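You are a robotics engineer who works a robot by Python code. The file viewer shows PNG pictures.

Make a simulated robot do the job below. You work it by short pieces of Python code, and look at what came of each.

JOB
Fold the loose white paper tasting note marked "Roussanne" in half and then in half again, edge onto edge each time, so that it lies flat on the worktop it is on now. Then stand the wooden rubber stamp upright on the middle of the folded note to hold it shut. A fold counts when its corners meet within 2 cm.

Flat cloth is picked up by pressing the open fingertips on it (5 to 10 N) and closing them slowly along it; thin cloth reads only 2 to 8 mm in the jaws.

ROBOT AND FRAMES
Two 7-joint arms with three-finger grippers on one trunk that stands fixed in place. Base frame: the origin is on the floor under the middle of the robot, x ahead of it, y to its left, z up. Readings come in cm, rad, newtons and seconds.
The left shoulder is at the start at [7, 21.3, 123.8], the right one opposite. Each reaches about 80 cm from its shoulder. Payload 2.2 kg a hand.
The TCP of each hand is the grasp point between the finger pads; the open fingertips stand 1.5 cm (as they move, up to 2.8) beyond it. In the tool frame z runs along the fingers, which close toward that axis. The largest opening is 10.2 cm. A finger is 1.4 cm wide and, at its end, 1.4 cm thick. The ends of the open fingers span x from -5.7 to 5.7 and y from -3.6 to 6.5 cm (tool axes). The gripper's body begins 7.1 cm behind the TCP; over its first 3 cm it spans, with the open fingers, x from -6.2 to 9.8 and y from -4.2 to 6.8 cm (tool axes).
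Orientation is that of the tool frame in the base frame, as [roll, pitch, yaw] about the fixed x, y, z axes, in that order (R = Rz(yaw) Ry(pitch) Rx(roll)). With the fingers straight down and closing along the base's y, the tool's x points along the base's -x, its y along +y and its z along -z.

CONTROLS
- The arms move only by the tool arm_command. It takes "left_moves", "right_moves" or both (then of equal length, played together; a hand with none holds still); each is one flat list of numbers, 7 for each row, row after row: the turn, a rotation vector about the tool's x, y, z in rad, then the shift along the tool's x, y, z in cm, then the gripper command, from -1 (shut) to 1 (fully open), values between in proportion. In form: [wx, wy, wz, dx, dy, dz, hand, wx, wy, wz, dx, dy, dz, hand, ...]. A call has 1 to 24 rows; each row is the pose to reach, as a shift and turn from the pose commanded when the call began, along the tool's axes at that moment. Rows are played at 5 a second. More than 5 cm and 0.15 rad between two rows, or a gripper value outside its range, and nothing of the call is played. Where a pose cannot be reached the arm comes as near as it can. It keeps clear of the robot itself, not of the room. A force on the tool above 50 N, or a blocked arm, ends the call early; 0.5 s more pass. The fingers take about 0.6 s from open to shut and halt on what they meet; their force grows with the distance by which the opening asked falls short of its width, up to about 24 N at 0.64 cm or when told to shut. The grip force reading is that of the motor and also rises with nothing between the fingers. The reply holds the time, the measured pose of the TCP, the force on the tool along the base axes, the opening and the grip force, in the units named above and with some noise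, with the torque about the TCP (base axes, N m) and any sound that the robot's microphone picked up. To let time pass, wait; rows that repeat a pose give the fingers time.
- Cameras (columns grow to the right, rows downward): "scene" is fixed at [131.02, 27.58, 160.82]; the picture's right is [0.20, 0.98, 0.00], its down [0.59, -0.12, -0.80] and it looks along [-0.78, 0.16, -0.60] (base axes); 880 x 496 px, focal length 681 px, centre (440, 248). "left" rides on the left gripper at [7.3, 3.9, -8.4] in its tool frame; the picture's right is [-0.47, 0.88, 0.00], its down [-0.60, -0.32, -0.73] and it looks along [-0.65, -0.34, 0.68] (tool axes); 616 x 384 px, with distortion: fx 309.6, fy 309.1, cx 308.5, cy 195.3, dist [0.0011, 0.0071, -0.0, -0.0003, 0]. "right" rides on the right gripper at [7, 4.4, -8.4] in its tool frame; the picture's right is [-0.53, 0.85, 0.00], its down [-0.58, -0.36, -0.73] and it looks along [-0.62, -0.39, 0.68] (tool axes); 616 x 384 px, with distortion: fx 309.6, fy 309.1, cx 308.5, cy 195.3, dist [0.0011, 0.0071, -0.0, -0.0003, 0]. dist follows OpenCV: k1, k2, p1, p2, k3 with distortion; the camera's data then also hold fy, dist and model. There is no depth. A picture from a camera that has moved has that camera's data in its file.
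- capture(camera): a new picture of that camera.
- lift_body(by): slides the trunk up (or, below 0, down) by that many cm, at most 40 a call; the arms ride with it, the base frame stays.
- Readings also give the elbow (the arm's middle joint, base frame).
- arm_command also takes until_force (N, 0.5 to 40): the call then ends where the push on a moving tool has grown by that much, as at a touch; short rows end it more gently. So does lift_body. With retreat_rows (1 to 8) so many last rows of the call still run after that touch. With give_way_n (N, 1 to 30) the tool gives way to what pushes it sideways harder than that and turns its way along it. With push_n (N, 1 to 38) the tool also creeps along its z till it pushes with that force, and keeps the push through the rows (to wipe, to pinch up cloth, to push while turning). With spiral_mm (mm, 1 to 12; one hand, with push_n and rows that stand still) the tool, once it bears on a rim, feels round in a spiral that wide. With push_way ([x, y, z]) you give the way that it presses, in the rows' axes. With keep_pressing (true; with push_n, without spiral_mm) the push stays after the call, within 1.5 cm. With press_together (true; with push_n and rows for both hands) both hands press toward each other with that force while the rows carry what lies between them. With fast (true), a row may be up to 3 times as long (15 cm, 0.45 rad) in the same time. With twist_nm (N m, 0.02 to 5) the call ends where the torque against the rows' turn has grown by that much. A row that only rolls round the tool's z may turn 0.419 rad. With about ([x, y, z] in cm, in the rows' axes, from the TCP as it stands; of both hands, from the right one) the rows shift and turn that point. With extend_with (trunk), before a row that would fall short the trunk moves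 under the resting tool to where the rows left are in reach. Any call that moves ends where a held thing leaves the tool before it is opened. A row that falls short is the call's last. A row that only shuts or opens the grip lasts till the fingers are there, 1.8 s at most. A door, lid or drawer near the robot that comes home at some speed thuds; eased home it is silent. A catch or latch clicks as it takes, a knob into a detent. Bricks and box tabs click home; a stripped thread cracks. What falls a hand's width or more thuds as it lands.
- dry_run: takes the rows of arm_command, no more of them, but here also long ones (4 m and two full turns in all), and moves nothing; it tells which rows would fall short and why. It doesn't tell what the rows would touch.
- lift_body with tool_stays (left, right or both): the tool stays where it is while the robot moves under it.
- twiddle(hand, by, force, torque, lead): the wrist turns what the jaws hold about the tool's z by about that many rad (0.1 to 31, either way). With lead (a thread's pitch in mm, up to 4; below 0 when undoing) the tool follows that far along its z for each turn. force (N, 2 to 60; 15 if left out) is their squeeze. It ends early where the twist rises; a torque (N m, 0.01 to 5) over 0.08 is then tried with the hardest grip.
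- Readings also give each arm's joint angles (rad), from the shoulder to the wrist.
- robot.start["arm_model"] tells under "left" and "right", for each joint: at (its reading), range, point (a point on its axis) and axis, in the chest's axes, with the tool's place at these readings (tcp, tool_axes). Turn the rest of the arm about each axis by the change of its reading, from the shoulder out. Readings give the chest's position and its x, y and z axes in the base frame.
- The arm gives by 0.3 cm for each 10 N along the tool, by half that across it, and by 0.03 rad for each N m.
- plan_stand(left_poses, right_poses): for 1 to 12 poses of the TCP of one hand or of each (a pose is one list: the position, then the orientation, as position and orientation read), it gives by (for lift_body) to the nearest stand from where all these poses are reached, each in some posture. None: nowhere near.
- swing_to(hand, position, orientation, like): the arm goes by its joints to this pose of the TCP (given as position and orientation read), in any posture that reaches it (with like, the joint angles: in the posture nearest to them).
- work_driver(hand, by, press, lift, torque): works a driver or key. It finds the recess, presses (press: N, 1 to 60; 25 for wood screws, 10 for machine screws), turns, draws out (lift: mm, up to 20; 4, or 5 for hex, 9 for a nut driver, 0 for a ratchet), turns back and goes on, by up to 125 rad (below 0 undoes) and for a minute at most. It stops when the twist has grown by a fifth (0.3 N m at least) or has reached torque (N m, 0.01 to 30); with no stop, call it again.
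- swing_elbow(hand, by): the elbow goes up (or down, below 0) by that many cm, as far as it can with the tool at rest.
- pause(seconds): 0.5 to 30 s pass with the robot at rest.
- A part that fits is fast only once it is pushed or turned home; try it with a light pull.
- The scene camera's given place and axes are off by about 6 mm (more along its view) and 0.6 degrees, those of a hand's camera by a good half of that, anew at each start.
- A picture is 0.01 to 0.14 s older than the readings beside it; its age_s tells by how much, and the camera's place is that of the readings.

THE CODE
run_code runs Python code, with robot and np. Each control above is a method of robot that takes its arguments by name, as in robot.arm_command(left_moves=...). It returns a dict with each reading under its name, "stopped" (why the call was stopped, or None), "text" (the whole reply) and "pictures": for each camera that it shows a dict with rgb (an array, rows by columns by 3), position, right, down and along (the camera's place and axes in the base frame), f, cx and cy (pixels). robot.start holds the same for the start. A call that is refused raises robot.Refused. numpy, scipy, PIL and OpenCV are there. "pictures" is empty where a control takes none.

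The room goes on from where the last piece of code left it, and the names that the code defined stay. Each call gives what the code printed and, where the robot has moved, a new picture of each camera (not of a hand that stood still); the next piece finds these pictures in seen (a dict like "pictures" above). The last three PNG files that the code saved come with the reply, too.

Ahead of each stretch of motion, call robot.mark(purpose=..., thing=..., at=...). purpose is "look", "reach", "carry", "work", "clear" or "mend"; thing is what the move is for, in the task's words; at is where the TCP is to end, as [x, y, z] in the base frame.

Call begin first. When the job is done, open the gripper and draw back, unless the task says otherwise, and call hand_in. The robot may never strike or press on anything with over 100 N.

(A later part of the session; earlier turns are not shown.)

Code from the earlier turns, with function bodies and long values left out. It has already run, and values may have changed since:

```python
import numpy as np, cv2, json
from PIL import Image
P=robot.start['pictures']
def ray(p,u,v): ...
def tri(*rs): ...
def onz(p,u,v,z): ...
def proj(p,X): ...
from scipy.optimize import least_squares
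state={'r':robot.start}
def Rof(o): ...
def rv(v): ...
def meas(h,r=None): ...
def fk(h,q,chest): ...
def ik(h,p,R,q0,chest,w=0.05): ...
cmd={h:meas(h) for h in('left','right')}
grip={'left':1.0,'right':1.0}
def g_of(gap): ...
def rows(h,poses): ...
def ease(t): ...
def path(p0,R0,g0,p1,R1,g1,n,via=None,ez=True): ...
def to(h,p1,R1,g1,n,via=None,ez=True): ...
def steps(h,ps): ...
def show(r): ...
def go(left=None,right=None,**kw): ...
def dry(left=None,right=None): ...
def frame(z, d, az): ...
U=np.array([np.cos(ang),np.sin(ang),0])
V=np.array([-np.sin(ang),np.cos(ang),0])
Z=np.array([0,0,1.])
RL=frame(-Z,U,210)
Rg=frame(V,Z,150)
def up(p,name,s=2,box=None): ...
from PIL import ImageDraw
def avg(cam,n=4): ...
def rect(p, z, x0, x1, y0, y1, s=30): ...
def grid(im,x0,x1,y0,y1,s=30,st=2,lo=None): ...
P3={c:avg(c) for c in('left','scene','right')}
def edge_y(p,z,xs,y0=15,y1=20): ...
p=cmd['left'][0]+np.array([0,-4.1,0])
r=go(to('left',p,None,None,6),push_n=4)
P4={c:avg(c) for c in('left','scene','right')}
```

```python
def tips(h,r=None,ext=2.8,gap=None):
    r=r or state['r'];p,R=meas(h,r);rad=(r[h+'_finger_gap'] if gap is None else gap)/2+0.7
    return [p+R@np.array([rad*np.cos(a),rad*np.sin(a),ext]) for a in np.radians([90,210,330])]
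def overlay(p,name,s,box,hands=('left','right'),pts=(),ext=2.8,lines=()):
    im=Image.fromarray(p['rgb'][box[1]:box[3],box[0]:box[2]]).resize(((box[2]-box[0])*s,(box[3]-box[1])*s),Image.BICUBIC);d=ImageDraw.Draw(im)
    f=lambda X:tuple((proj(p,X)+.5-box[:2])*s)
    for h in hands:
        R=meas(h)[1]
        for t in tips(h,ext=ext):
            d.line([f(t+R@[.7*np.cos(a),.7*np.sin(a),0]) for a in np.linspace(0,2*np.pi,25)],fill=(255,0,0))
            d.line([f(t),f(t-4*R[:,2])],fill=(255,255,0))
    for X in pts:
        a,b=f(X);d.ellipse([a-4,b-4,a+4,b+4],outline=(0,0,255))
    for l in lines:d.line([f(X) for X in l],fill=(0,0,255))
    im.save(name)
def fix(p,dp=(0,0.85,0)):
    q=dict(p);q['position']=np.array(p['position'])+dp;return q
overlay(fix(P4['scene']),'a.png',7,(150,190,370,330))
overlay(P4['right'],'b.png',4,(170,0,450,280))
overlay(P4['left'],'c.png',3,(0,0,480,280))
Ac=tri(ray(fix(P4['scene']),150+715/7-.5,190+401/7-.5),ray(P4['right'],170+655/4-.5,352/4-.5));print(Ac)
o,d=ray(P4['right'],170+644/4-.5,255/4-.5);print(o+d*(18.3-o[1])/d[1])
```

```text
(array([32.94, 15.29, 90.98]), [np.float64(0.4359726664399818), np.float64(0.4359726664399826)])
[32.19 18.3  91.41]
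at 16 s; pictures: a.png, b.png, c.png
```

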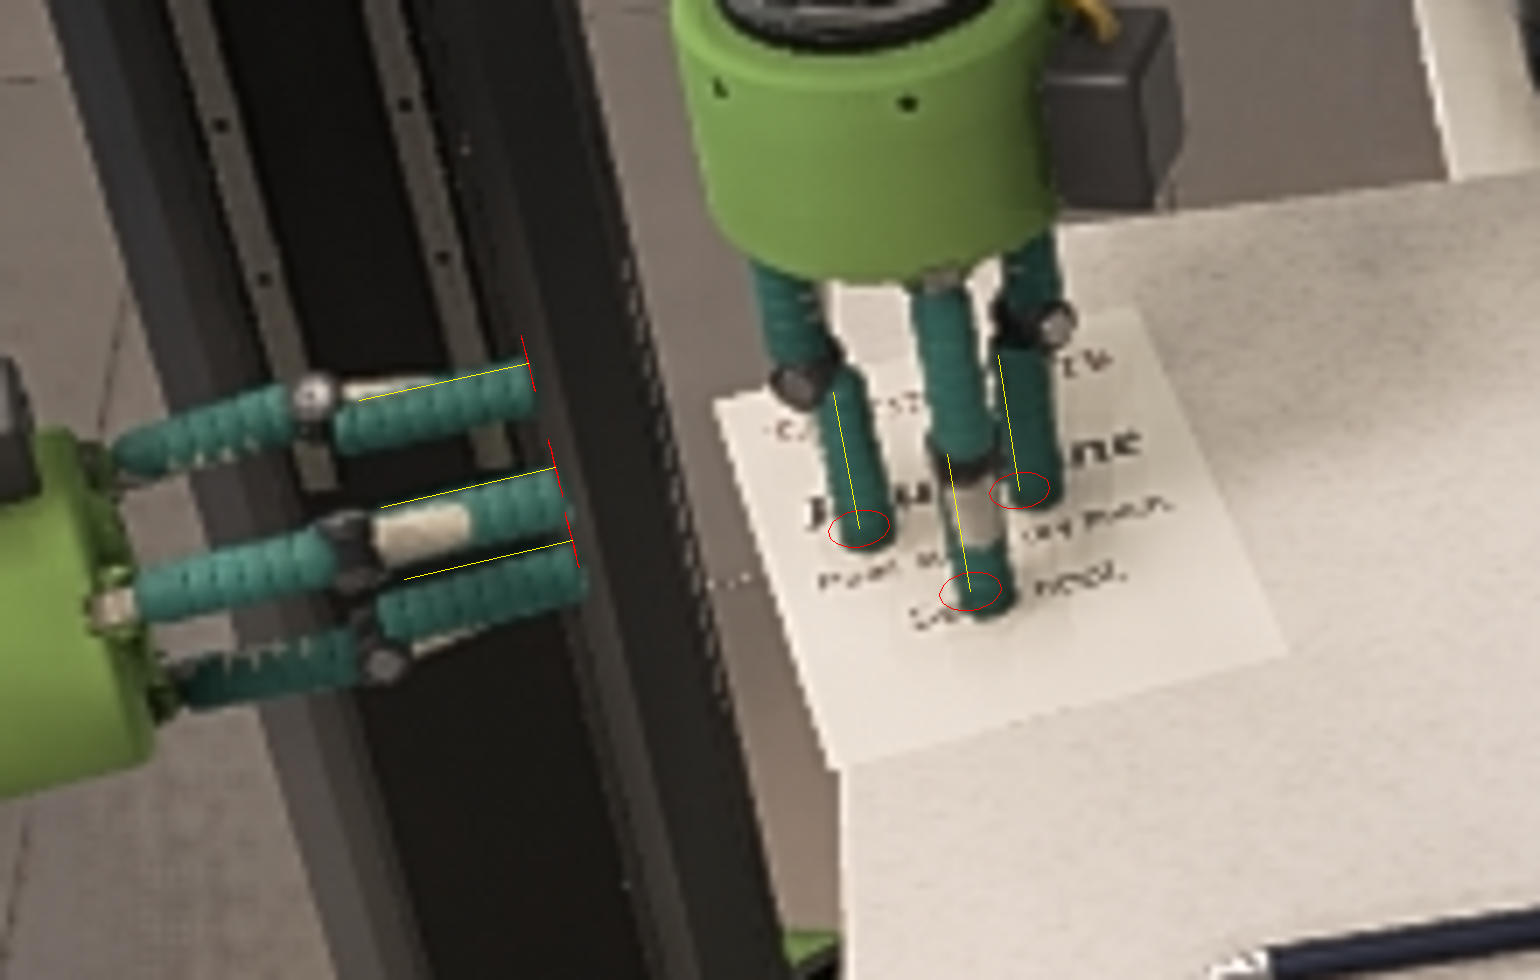

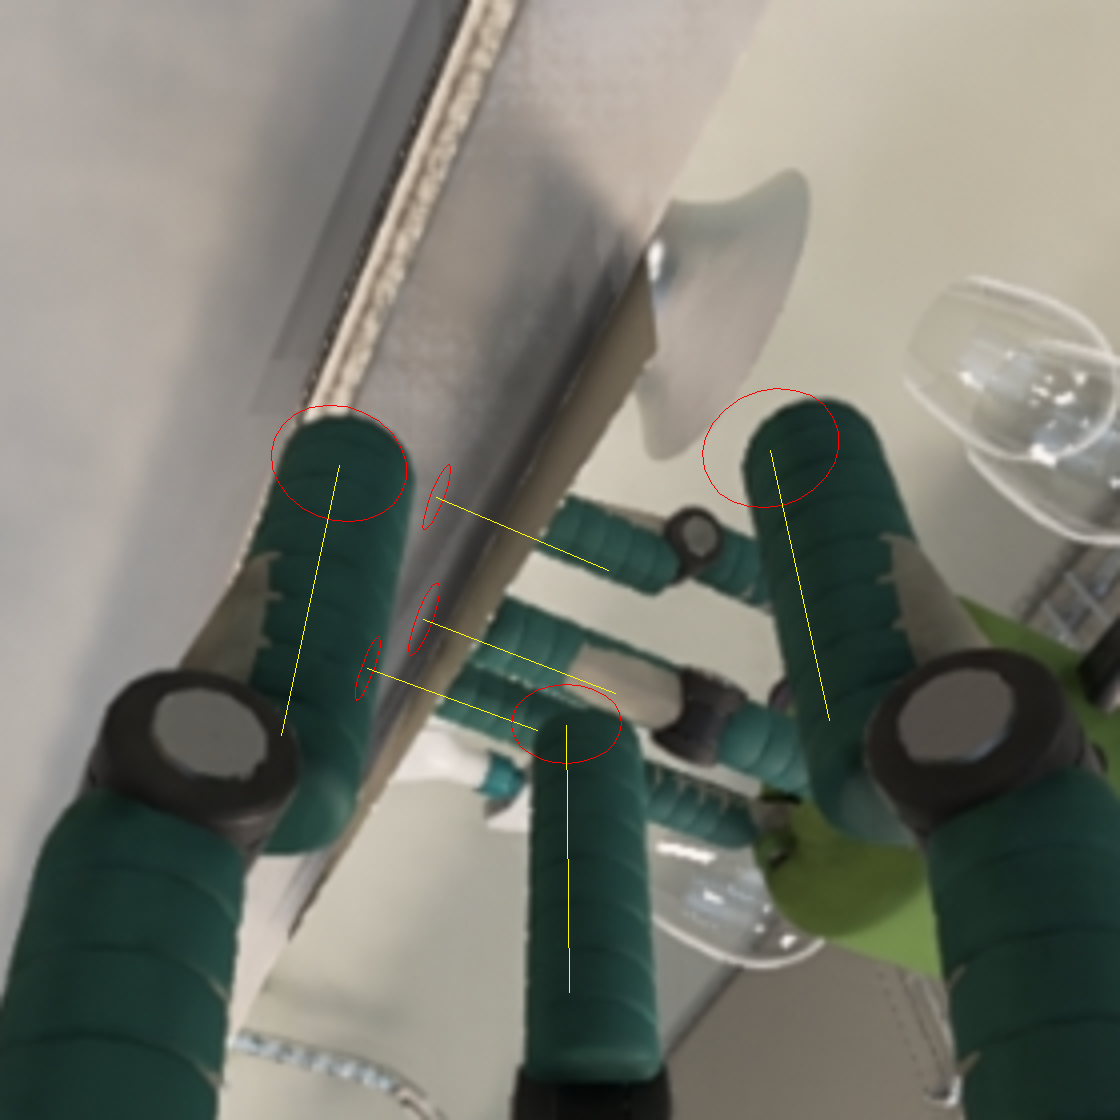

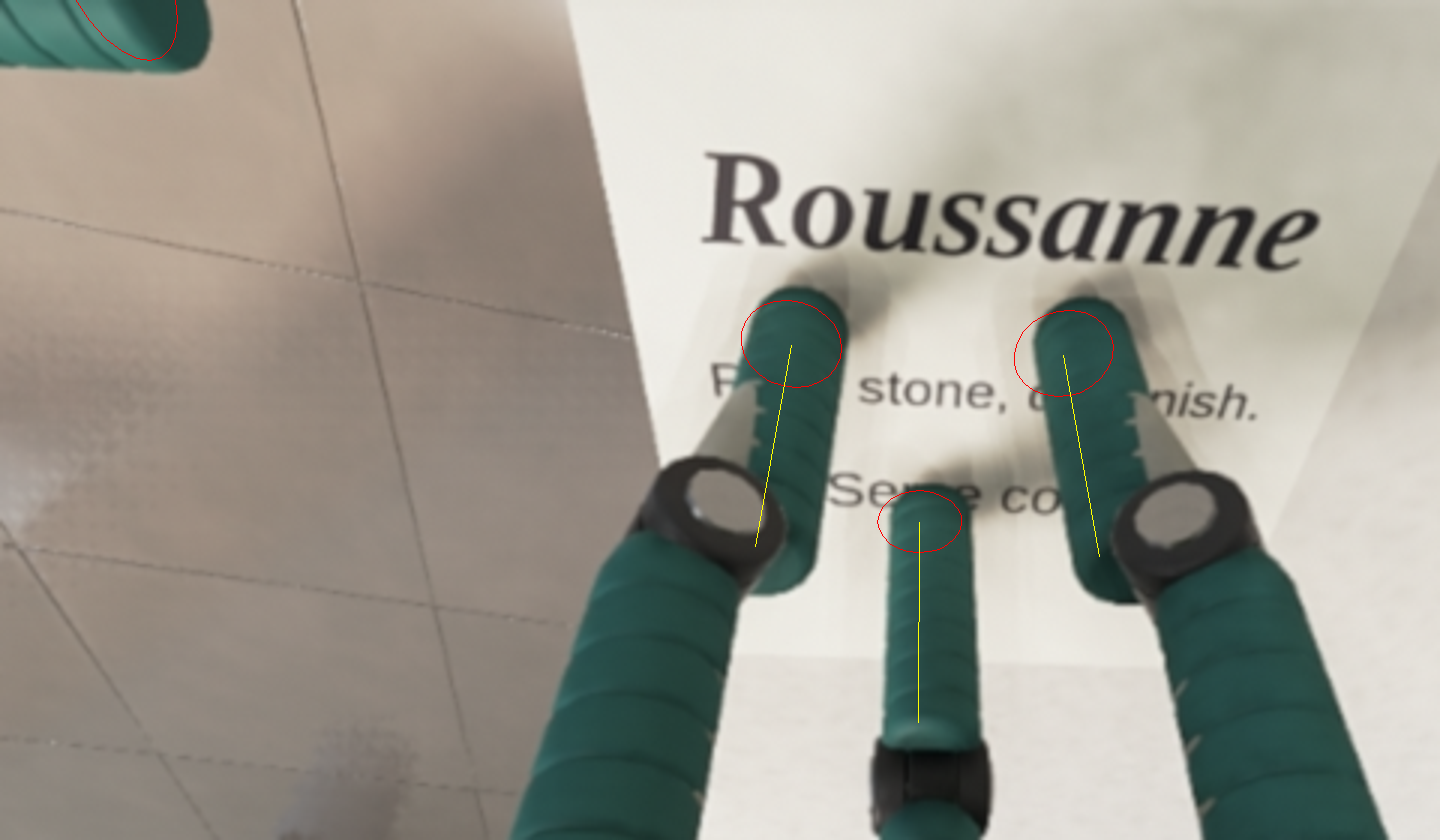

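```python
S4=P4['scene']
obsL=[(866,532),(1036,492),(987,598)];obsR=[(531,387),(567,496),(582,573)]
f7=lambda o:np.array([150+o[0]/7-.5,190+o[1]/7-.5])
def match(ts,obs,p):
    return [min(ts,key=lambda t:np.linalg.norm(proj(p,t)-f7(o))) for o in obs]
tl=match(tips('left',gap=3.2),obsL,fix(S4))
s=least_squares(lambda d:np.concatenate([proj(fix(S4,[d[0],d[1],0]),t)-f7(o) for t,o in zip(tl,obsL)]),[0,0]);dS=np.array([*s.x,0]);print('scene shift',dS,s.fun)
ZT=91.0
Sf=fix(S4,dS)
C=np.array([onz(Sf,*f7(o),ZT) for o in[(715,401),(1134,310),(1286,653),(830,771)]]);print(C,[np.linalg.norm(C[i]-C[(i+1)%4]) for i in range(4)])
print('angle',np.degrees(np.arctan2(*(C[3]-C[0]+C[2]-C[1])[1::-1])),'edge',edge_y(Sf,ZT,[30,50,55]))
tr=tips('right',gap=4.0);print(np.array(tr))
for t in tr:print((proj(Sf,t)+.5-[150,190])*7)
box=(28,52,10,32)
ims=[np.array(grid(rect(p,ZT,*box),*box,lo=60)) for p in(P4['left'],Sf)]
Image.fromarray(np.hstack(ims)).save('a.png')
o,d=ray(P4['right'],170+655/4-.5-6,352/4-.5-3);print('corner by right cam',o+d*(15.3-o[1])/d[1])
```

```text
scene shift [-0.2   0.55  0.  ] [ 0.33  0.   -0.02  0.03 -0.3  -0.02]
[[33.5  15.11 91.  ]
 [31.71 25.3  91.  ]
 [45.84 28.01 91.  ]
 [47.91 17.84 91.  ]] [np.float64(10.347213527313789), np.float64(14.391453186055092), np.float64(10.380916972544455), np.float64(14.66678915371528)]
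angle 10.775271712360714 edge [17.84 18.04 18.1 ]
[[32.03 11.02 91.71]
 [36.62 11.89 91.7 ]
 [34.31 11.47 87.65]]
[539.6  362.48]
[568.38 471.83]
[585.44 547.64]
corner by right cam [32.71 15.3  90.99]
at 16 s; pictures: a.png
```

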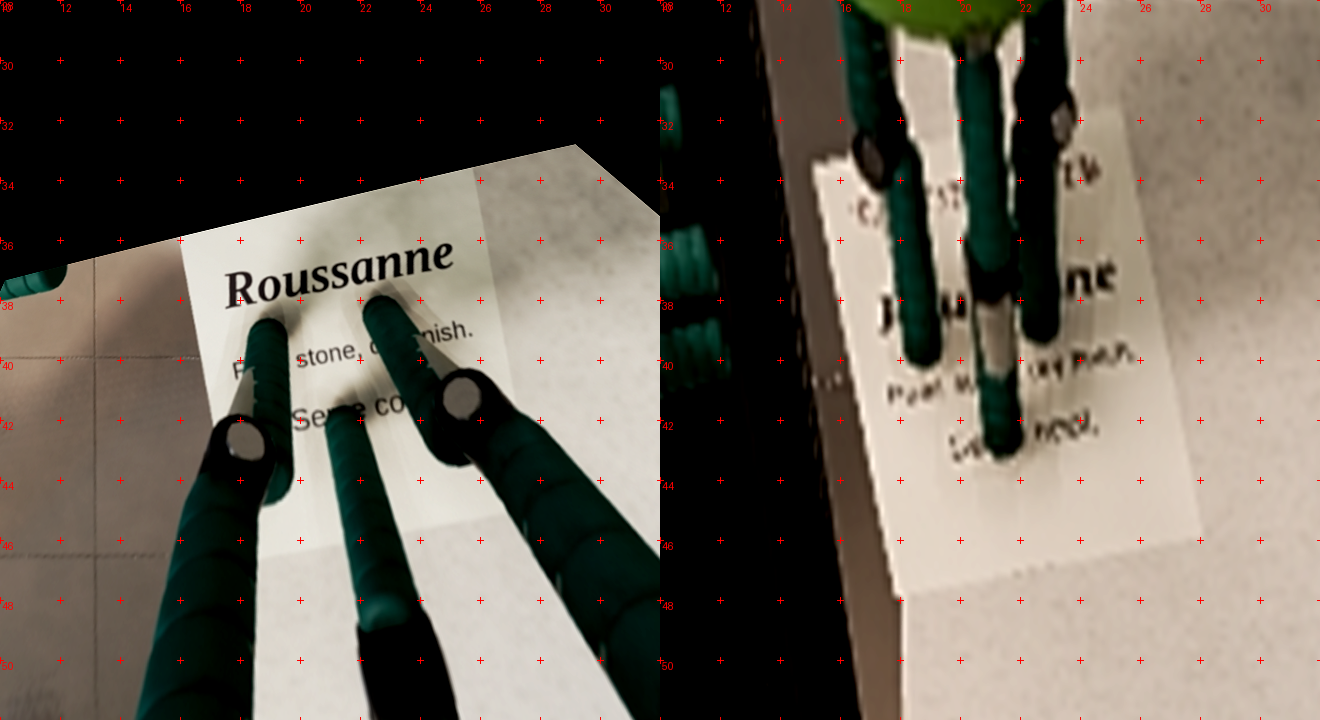

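```python
ZT=90.55
AL=np.array([32.9,15.05,ZT]);AR=np.array([32.75,15.25,91.05])
pH=AL+15.15*U+6.7*V;pH[2]=94.1
p0=cmd['left'][0]
n=9
lp=[]
for i in range(1,n+1):
    t=i/n;s=ease(np.clip((t-0.12)/0.8,0,1))
    p=p0+(pH-p0)*s;p[2]=p0[2]+(pH[2]-p0[2])*t+1.5*np.sin(np.pi*t)**0.7 if i<n else pH[2]
    lp.append((p,RL,grip['left']))
pG=AR+1.4*U+(2.1-2.8)*V+0.6*Z
rp=to('right',pG,Rg,None,n,via=pG-3*V)
print(pH,pG,steps('left',lp),steps('right',rp))
robot.mark(purpose='reach',thing='tasting note',at=pG.tolist())
r=go(lp,rp)
P5={c:avg(c,3) for c in('left','scene','right')}
up(P5['right'],'a.png',4,(170,0,450,280));up(P5['scene'],'b.png',7,(170,190,390,330))
```

```text
[46.53 24.47 94.1 ] [34.26 14.82 91.65] (np.float64(1.4937495119504518), 8.603375906897759e-17) (np.float64(0.9182892776670342), 0.0)
t 18.5 stopped None
left [46.36, 24.59, 94.05] [-3.139, -0.004, -2.426] F [-0.1, -0.2, -0.5] M [0.01, 0.0, -0.02] gap 3.01 0.1 elb [26.49, 39.9, 127.42] q [-0.85, 2.423, 0.627, 1.845, 2.025, -1.075, 1.47]
right [34.25, 14.76, 91.67] [1.563, 1.045, -2.962] F [-0.6, -0.4, -0.5] M [-0.02, -0.02, 0.0] gap 3.77 0.1 elb [35.61, -29.3, 106.66] q [1.391, 0.351, -2.121, 1.775, -2.257, -0.581, -2.316]
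at 18 s; pictures: scene, right, left, a.png, b.png
```

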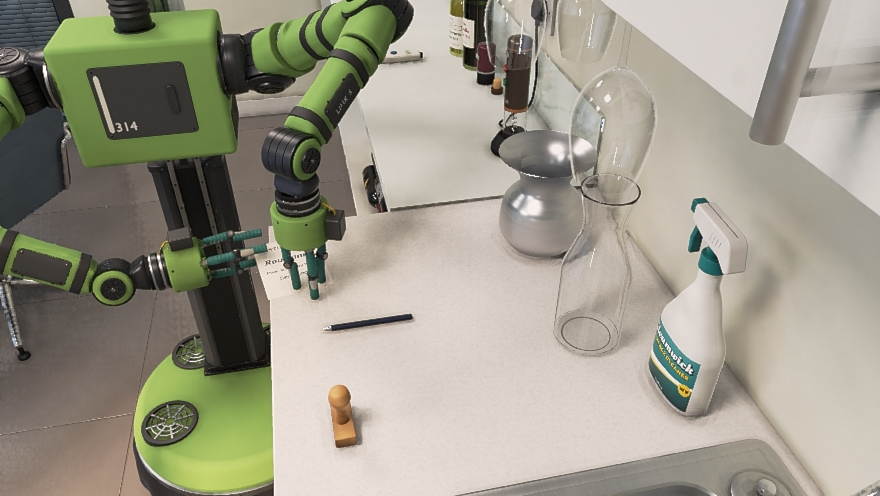

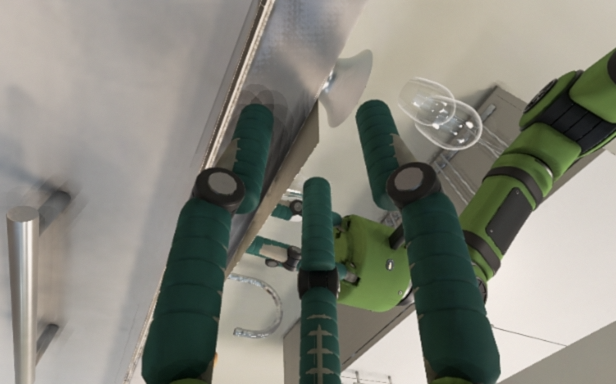

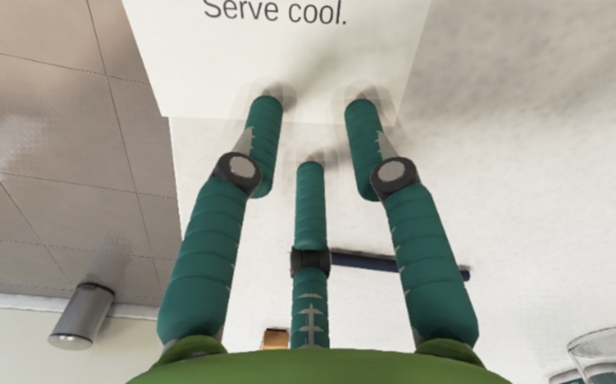

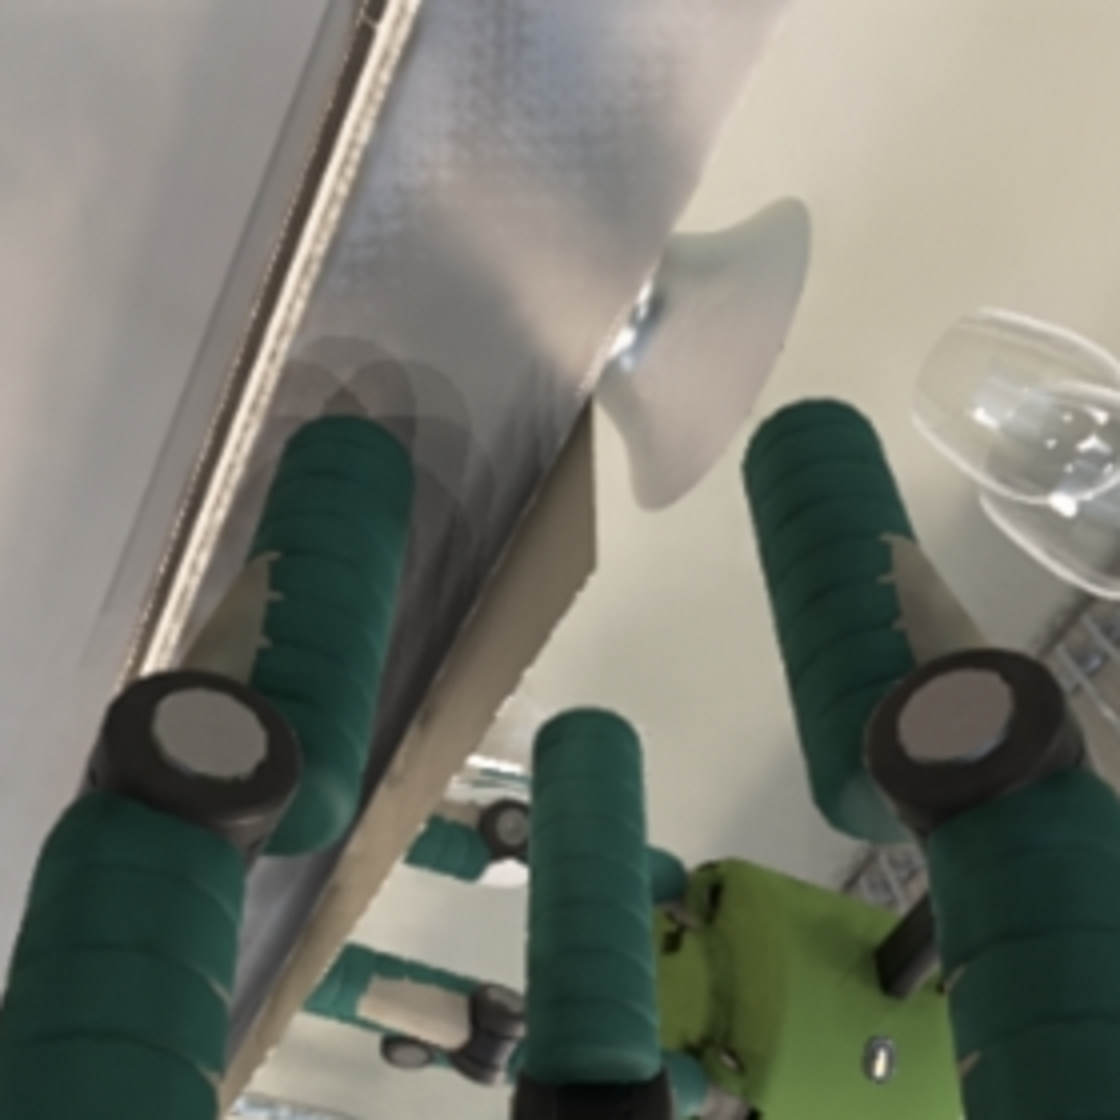

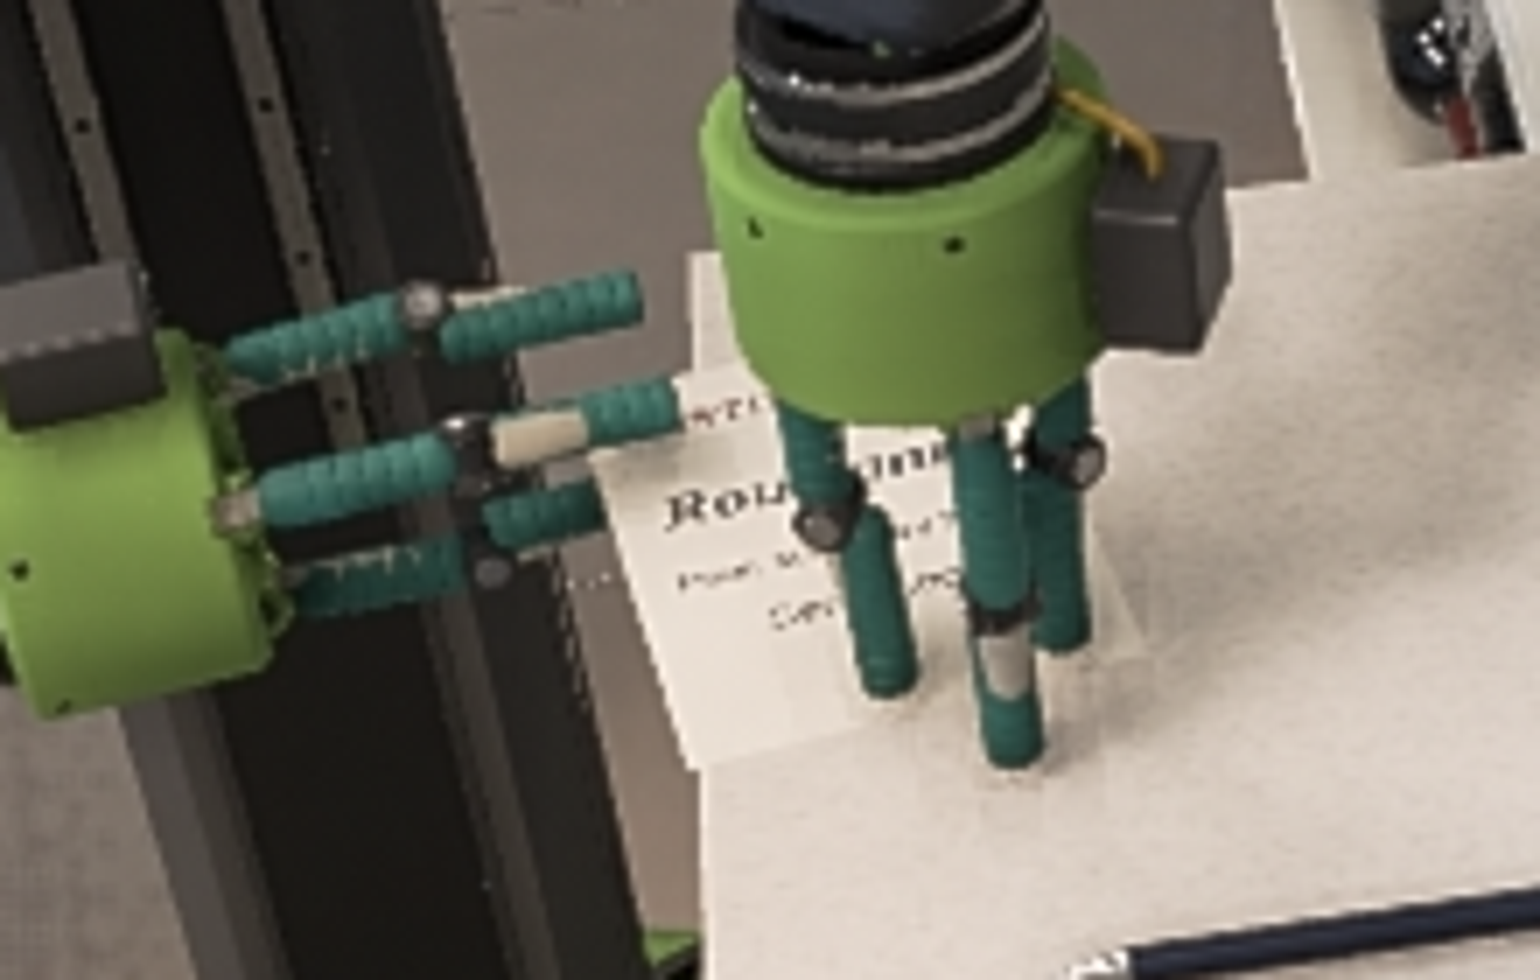

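```python
def fixR(p,du=6,dv=3):
    # shift the right camera so that its own fingers fall where they are seen
    q=dict(p);q['position']=np.array(p['position'])-(du*np.array(p['right'])+dv*np.array(p['down']))*13/309;return q
a=ray(fixR(P4['right']),170+655/4-.5,352/4-.5);b=ray(fixR(P5['right']),170+596/4-.5,570/4-.5)
X,e=tri(a,b);print(X,e)
X2,e=tri(ray(fixR(P4['right']),170+644/4-.5,255/4-.5),ray(fixR(P5['right']),170+592/4-.5,397/4-.5));print(X2,e)
p,R=meas('right');print('corner rel TCP u,v,z',(X-p)@U,(X-p)@V,(X-p)[2])
print(np.array(tips('right',gap=4)))
o,d=ray(fixR(P5['right']),170+345/4-.5,385/4-.5);t=tips('right',gap=4)[2];print('shadow focus',tri((o,d),(t,V)))
box=(36,54,14,32)
Image.fromarray(np.hstack([np.array(grid(rect(p,ZT,*box,40),*box,40,lo=60)) for p in(P5['left'],fix(P5['scene'],dS))])).save('a.png')
print(np.array(tips('left',gap=3.2)))
```

```text
[32.74 15.48 91.14] [np.float64(0.021575258612960228), np.float64(0.02157525861293492)]
[32.34 19.17 91.36] [np.float64(0.017668936020990775), np.float64(0.017668936020967373)]
corner rel TCP u,v,z -1.3455251291494361 0.9899006178163096 -0.5269103635349524
[[31.44 17.07 93.04]
 [36.03 17.94 93.03]
 [33.72 17.52 88.98]]
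shadow focus (array([33.41, 19.23, 88.89]), [np.float64(0.09220680874637874), np.float64(0.09220680874634983)])
[[44.85 26.31 91.24]
 [48.61 25.02 91.25]
 [45.61 22.4  91.26]]
at 18 s; pictures: a.png
```

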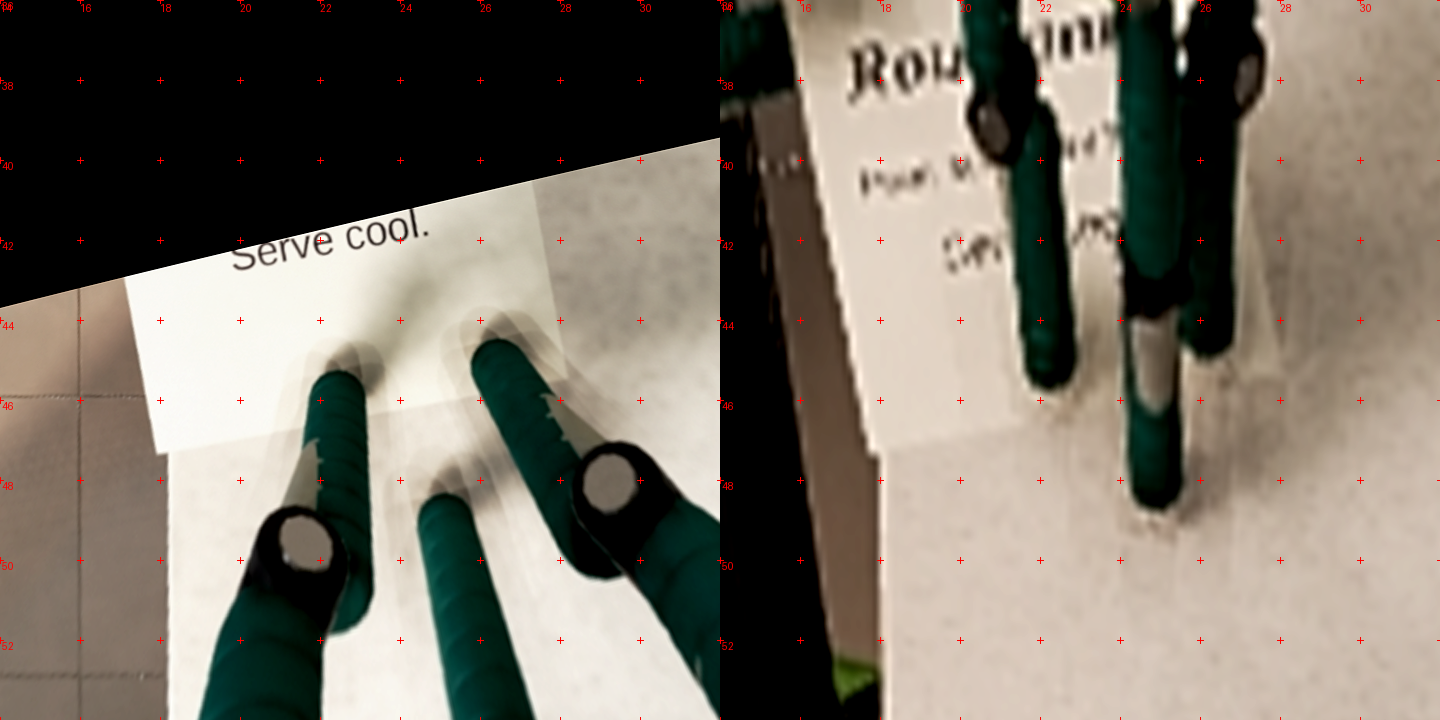

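```python
p=cmd['left'][0].copy()
robot.mark(purpose='work',thing='tasting note',at=[p[0],p[1],93.7])
r=go([(p,RL,grip['left'])]*4,push_n=5,keep_pressing=True)
pG2=pG+0.6*V+0.25*Z
robot.mark(purpose='reach',thing='tasting note',at=pG2.tolist())
rp=to('right',pG2,Rg,-1,7,ez=False)
r=go(right=rp+[rp[-1]]*2)
def looks(bs=(170,190,390,330),br=(150,0,470,300)):
    Q={c:avg(c,3) for c in('left','scene','right')}
    up(Q['right'],'a.png',3.5,br);up(Q['scene'],'b.png',7,bs);return Q
P6=looks()
```

```text
t 19.4 stopped None
left [46.34, 24.52, 93.86] [-3.141, -0.003, -2.426] F [0.3, 1.0, 6.0] M [0.07, 0.14, -0.01] gap 3.01 0.3 elb [26.69, 39.68, 127.34] q [-0.855, 2.426, 0.625, 1.845, 2.021, -1.068, 1.471]
right [34.32, 14.79, 91.64] [1.561, 1.045, -2.964] F [-0.6, -0.7, -0.1] M [0.03, 0.02, 0.04] gap 3.77 0.1 elb [35.58, -29.4, 106.83] q [1.391, 0.351, -2.121, 1.775, -2.257, -0.581, -2.318]
t 23.0 stopped None
left [46.34, 24.51, 93.86] [3.141, 0.0, -2.428] F [0.0, 0.8, 4.5] M [0.11, 0.09, -0.04] gap 3.01 0.4 elb [26.55, 39.77, 127.3] q [-0.855, 2.426, 0.625, 1.845, 2.021, -1.07, 1.471]
right [34.1, 15.32, 91.92] [1.558, 1.048, -2.966] F [1.1, -0.9, 0.4] M [-0.01, -0.04, 0.0] gap 0.12 16.1 elb [35.68, -28.97, 106.66] q [1.386, 0.34, -2.107, 1.772, -2.25, -0.569, -2.323]
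at 23 s; pictures: scene, right, a.png, b.png
```

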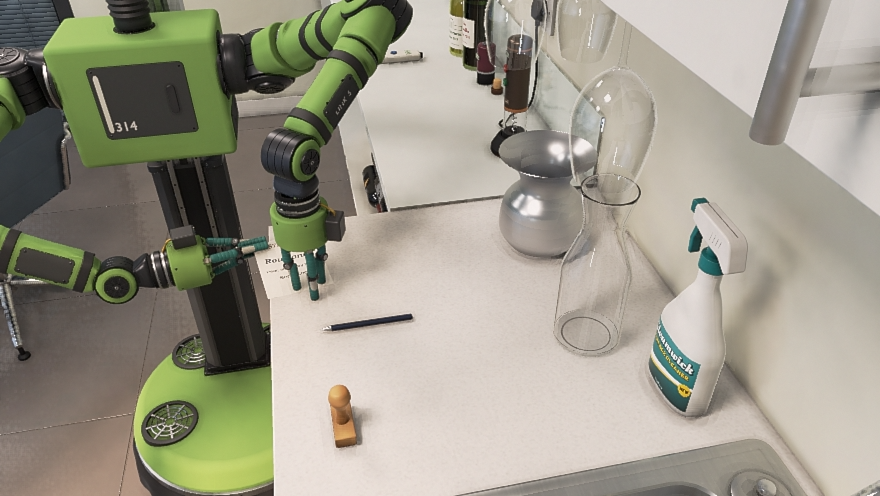

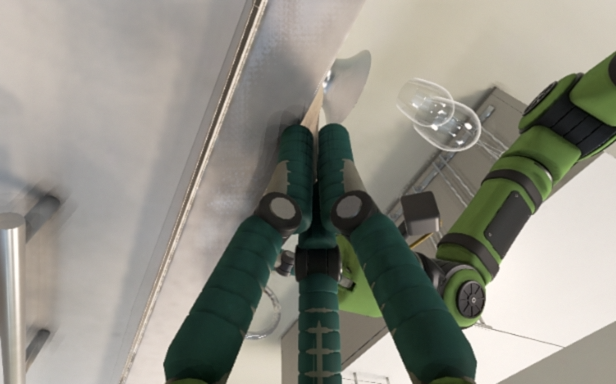

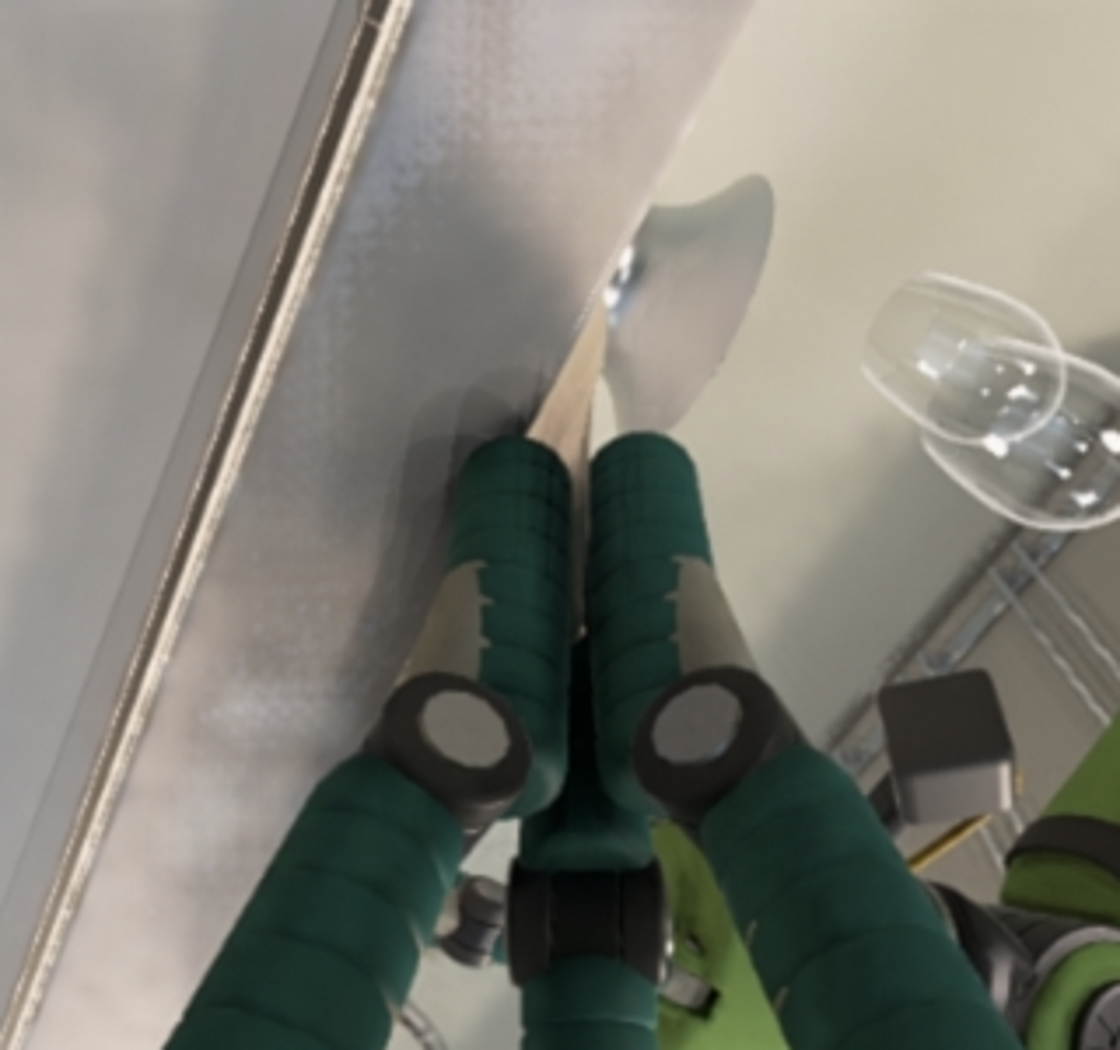

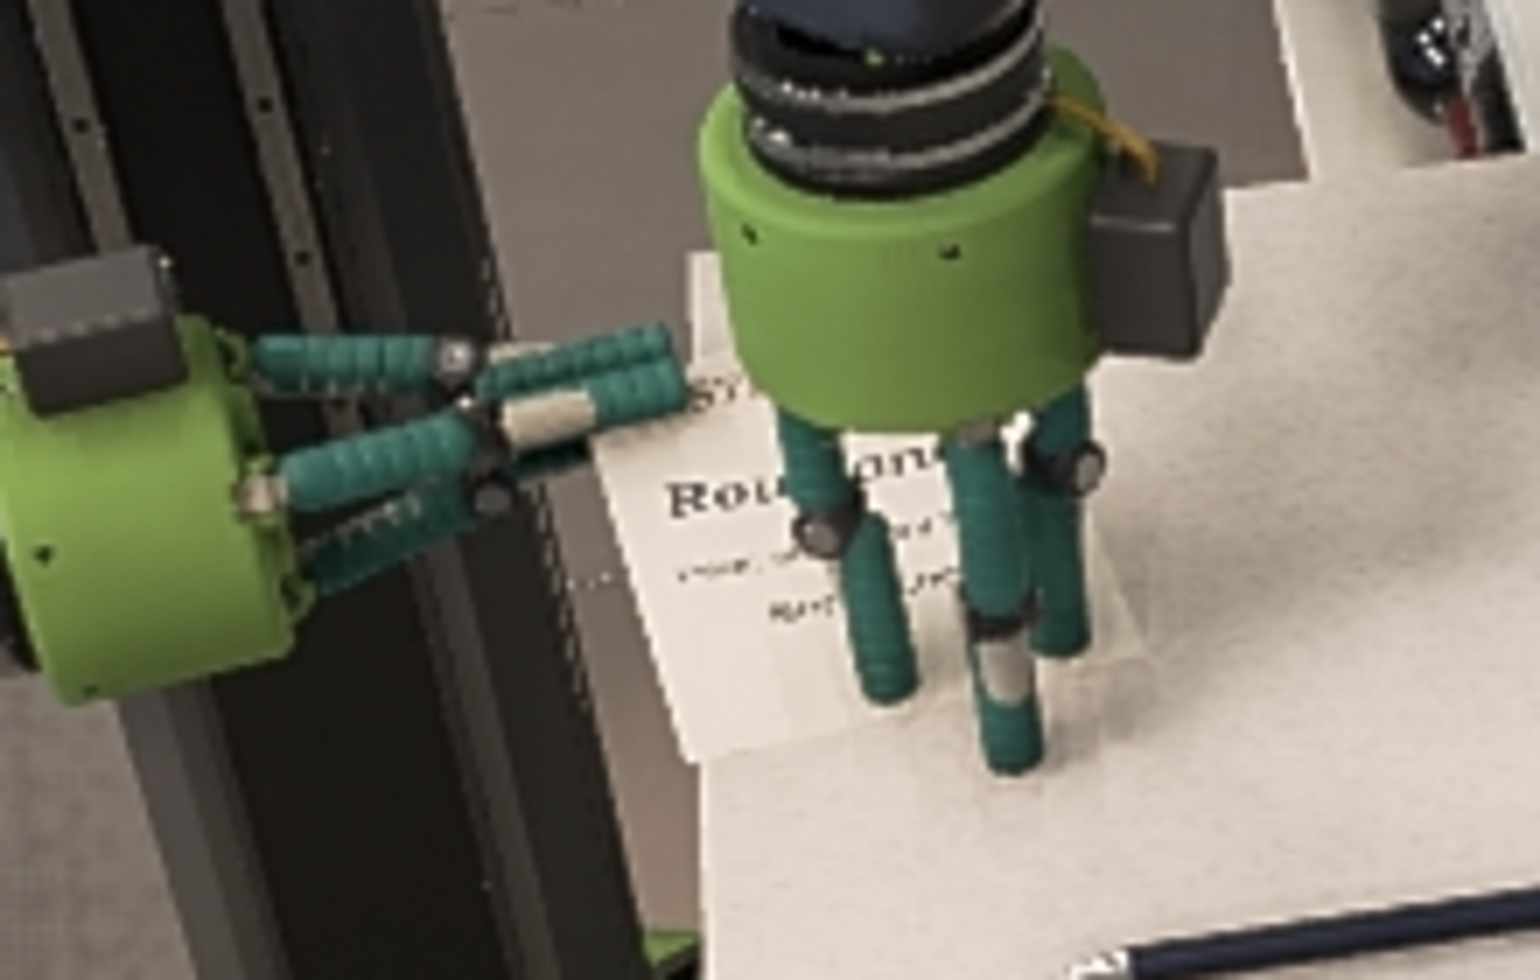

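```python
cF=pG2+6.0*U+0.15*Z
def flip_pose(a,c=cF,p0=pG2,R0=Rg):
    Ra=rv(V*a);return c+Ra@(p0-c),Ra@R0
rp=[(*flip_pose(a),-1) for a in np.radians(np.linspace(0,105,15)[1:])]
print(steps('right',rp))
robot.mark(purpose='work',thing='tasting note',at=rp[-1][0].tolist())
r=go(right=rp)
P7=looks()
up(P7['left'],'c.png',1.5)
```

```text
(np.float64(0.7850827741861596), 0.13089969389957487)
t 26.4 stopped None
left [46.35, 24.53, 93.86] [3.141, -0.003, -2.427] F [1.1, 1.0, 5.4] M [0.11, 0.11, -0.04] gap 3.01 0.0 elb [26.59, 39.8, 127.84] q [-0.862, 2.428, 0.623, 1.845, 2.016, -1.061, 1.475]
right [41.44, 17.0, 97.9] [1.563, -0.785, -2.944] F [0.1, -0.2, 0.6] M [-0.01, -0.03, -0.01] gap 0.12 16.2 elb [37.06, -24.4, 114.9] q [1.665, 0.183, -2.264, 1.571, -2.103, -0.794, -0.291]
at 26 s; pictures: scene, right, a.png, b.png, c.png
```

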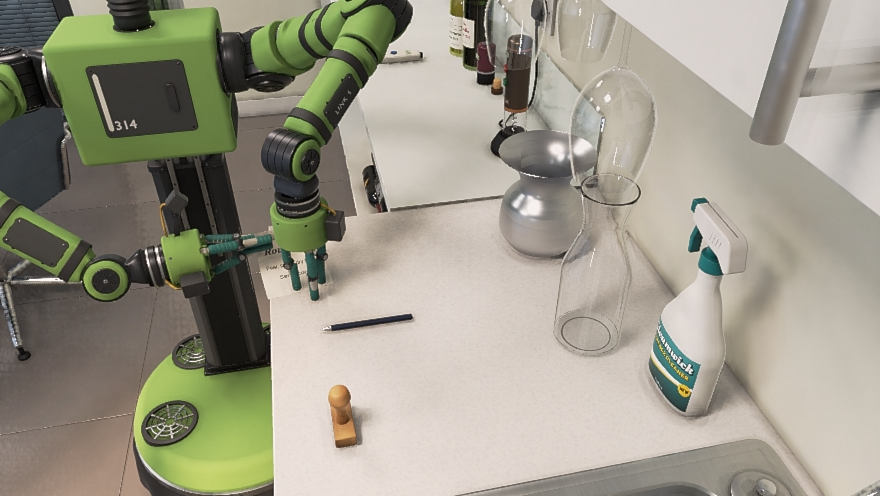

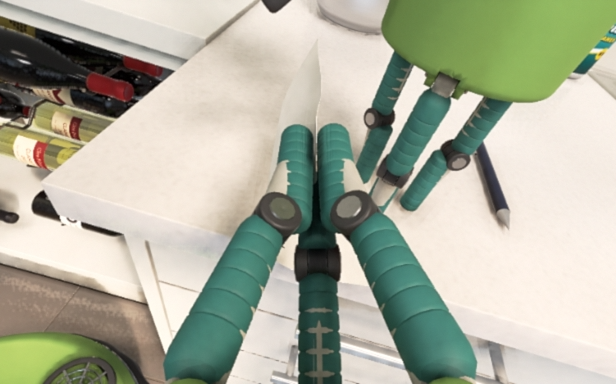

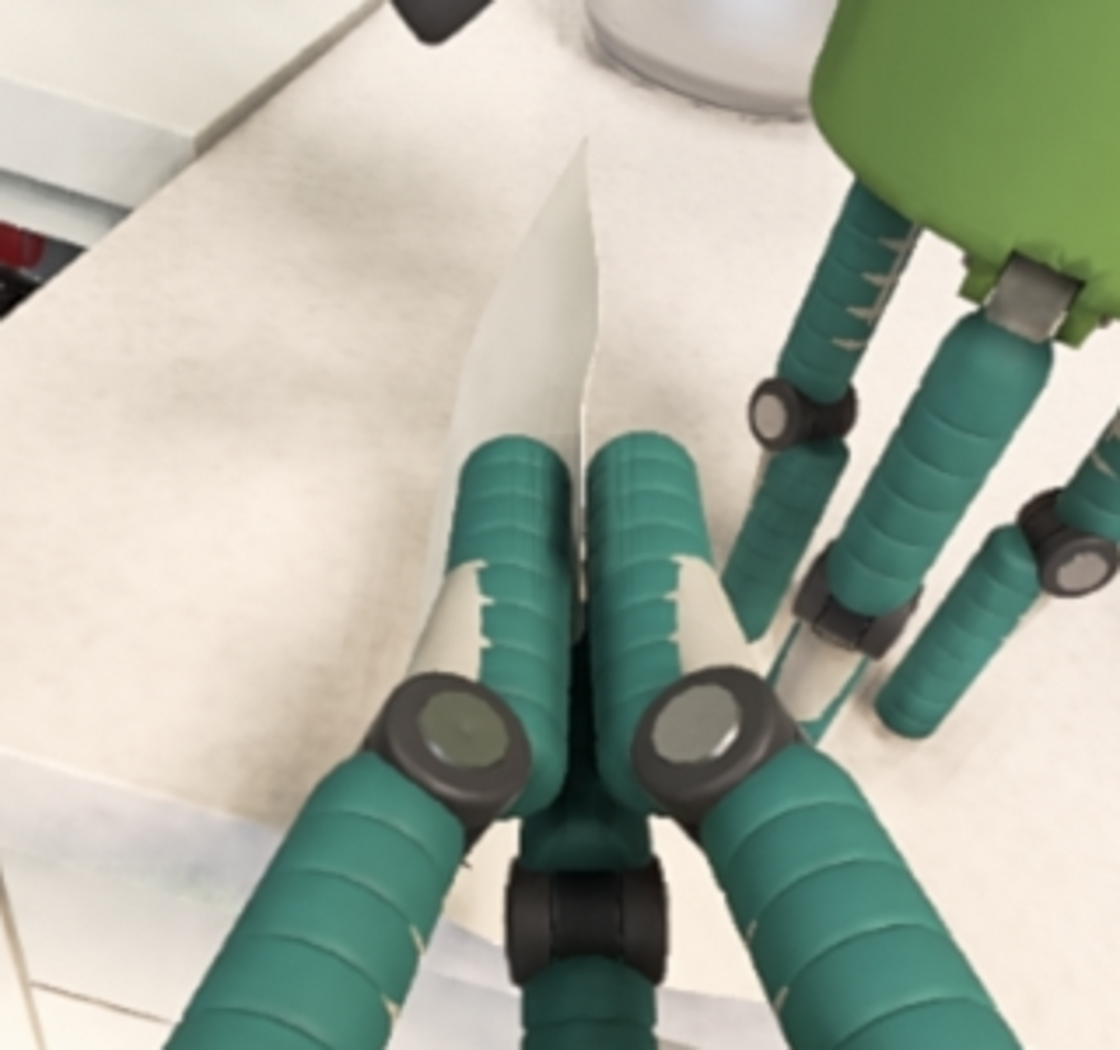

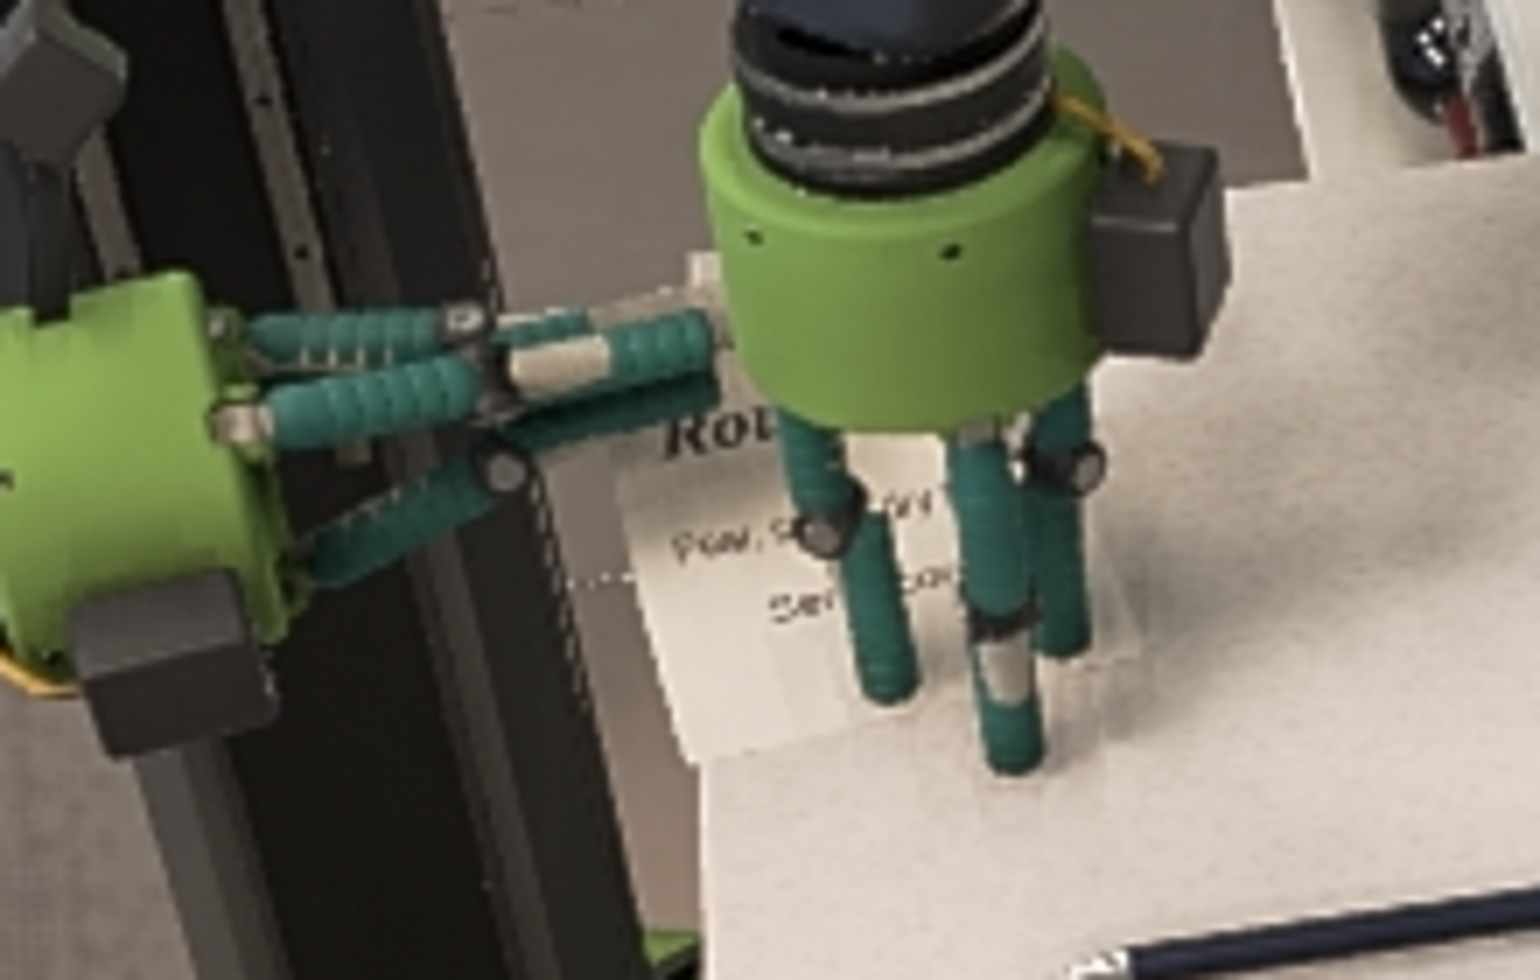

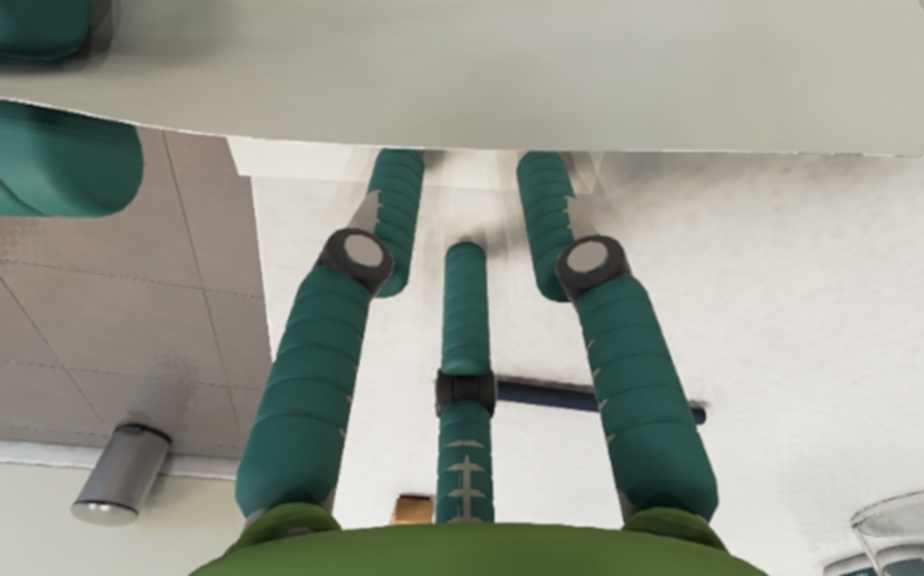

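```python
print('B before',onz(P5['left'],162-.5,116.5-.5,ZT),'now',onz(P7['left'],238/1.5-.5,175/1.5-.5,ZT))
O=pG2-1.35*U;O[2]=91.14   # right-hand frame: u from edge A, height over the sheet
def clamp(u,h,rho,pitch,O=O,R0=Rg):
    R=rv(-U*np.radians(pitch))@rv(V*np.radians(rho))@R0
    g=O+u*U+h*Z+1.5*V
    return g-1.5*R[:,2],R
from scipy.interpolate import PchipInterpolator as PC
u0=(cmd['right'][0]-O)@U;h0=cmd['right'][0][2]-91.14;print(u0,h0)
f=PC([0,3,6,9],[[u0,h0,105,0],[10.6,5.4,122,1.5],[11.4,3.7,135,3.5],[12.0,2.6,142,5]])
rp=[(*clamp(*f(i)),-1) for i in range(1,10)]
print(steps('right',rp),rp[-1][1][:,2])
robot.mark(purpose='work',thing='tasting note',at=rp[-1][0].tolist())
r=go(right=rp)
P8=looks()
up(P8['left'],'c.png',2)
```

```text
B before [47.36 17.92 90.55] now [47.38 17.81 90.55]
8.758025396671764 6.744377814499785
(np.float64(0.8448459439396464), 0.10728763992124592) [-0.19  0.98 -0.09]
t 29.0 stopped None
left [46.35, 24.52, 93.86] [3.141, -0.003, -2.427] F [-0.1, 0.9, 3.1] M [0.08, 0.05, 0.0] gap 3.01 0.1 elb [26.66, 39.52, 127.11] q [-0.85, 2.426, 0.627, 1.845, 2.026, -1.075, 1.47]
right [44.59, 17.42, 93.81] [2.089, -1.412, 2.815] F [0.1, 0.9, 0.1] M [-0.04, -0.05, 0.03] gap 0.12 16.7 elb [37.43, -21.85, 113.27] q [1.63, 0.091, -2.327, 1.363, -2.182, -0.836, 0.483]
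at 29 s; pictures: scene, right, a.png, b.png, c.png
```

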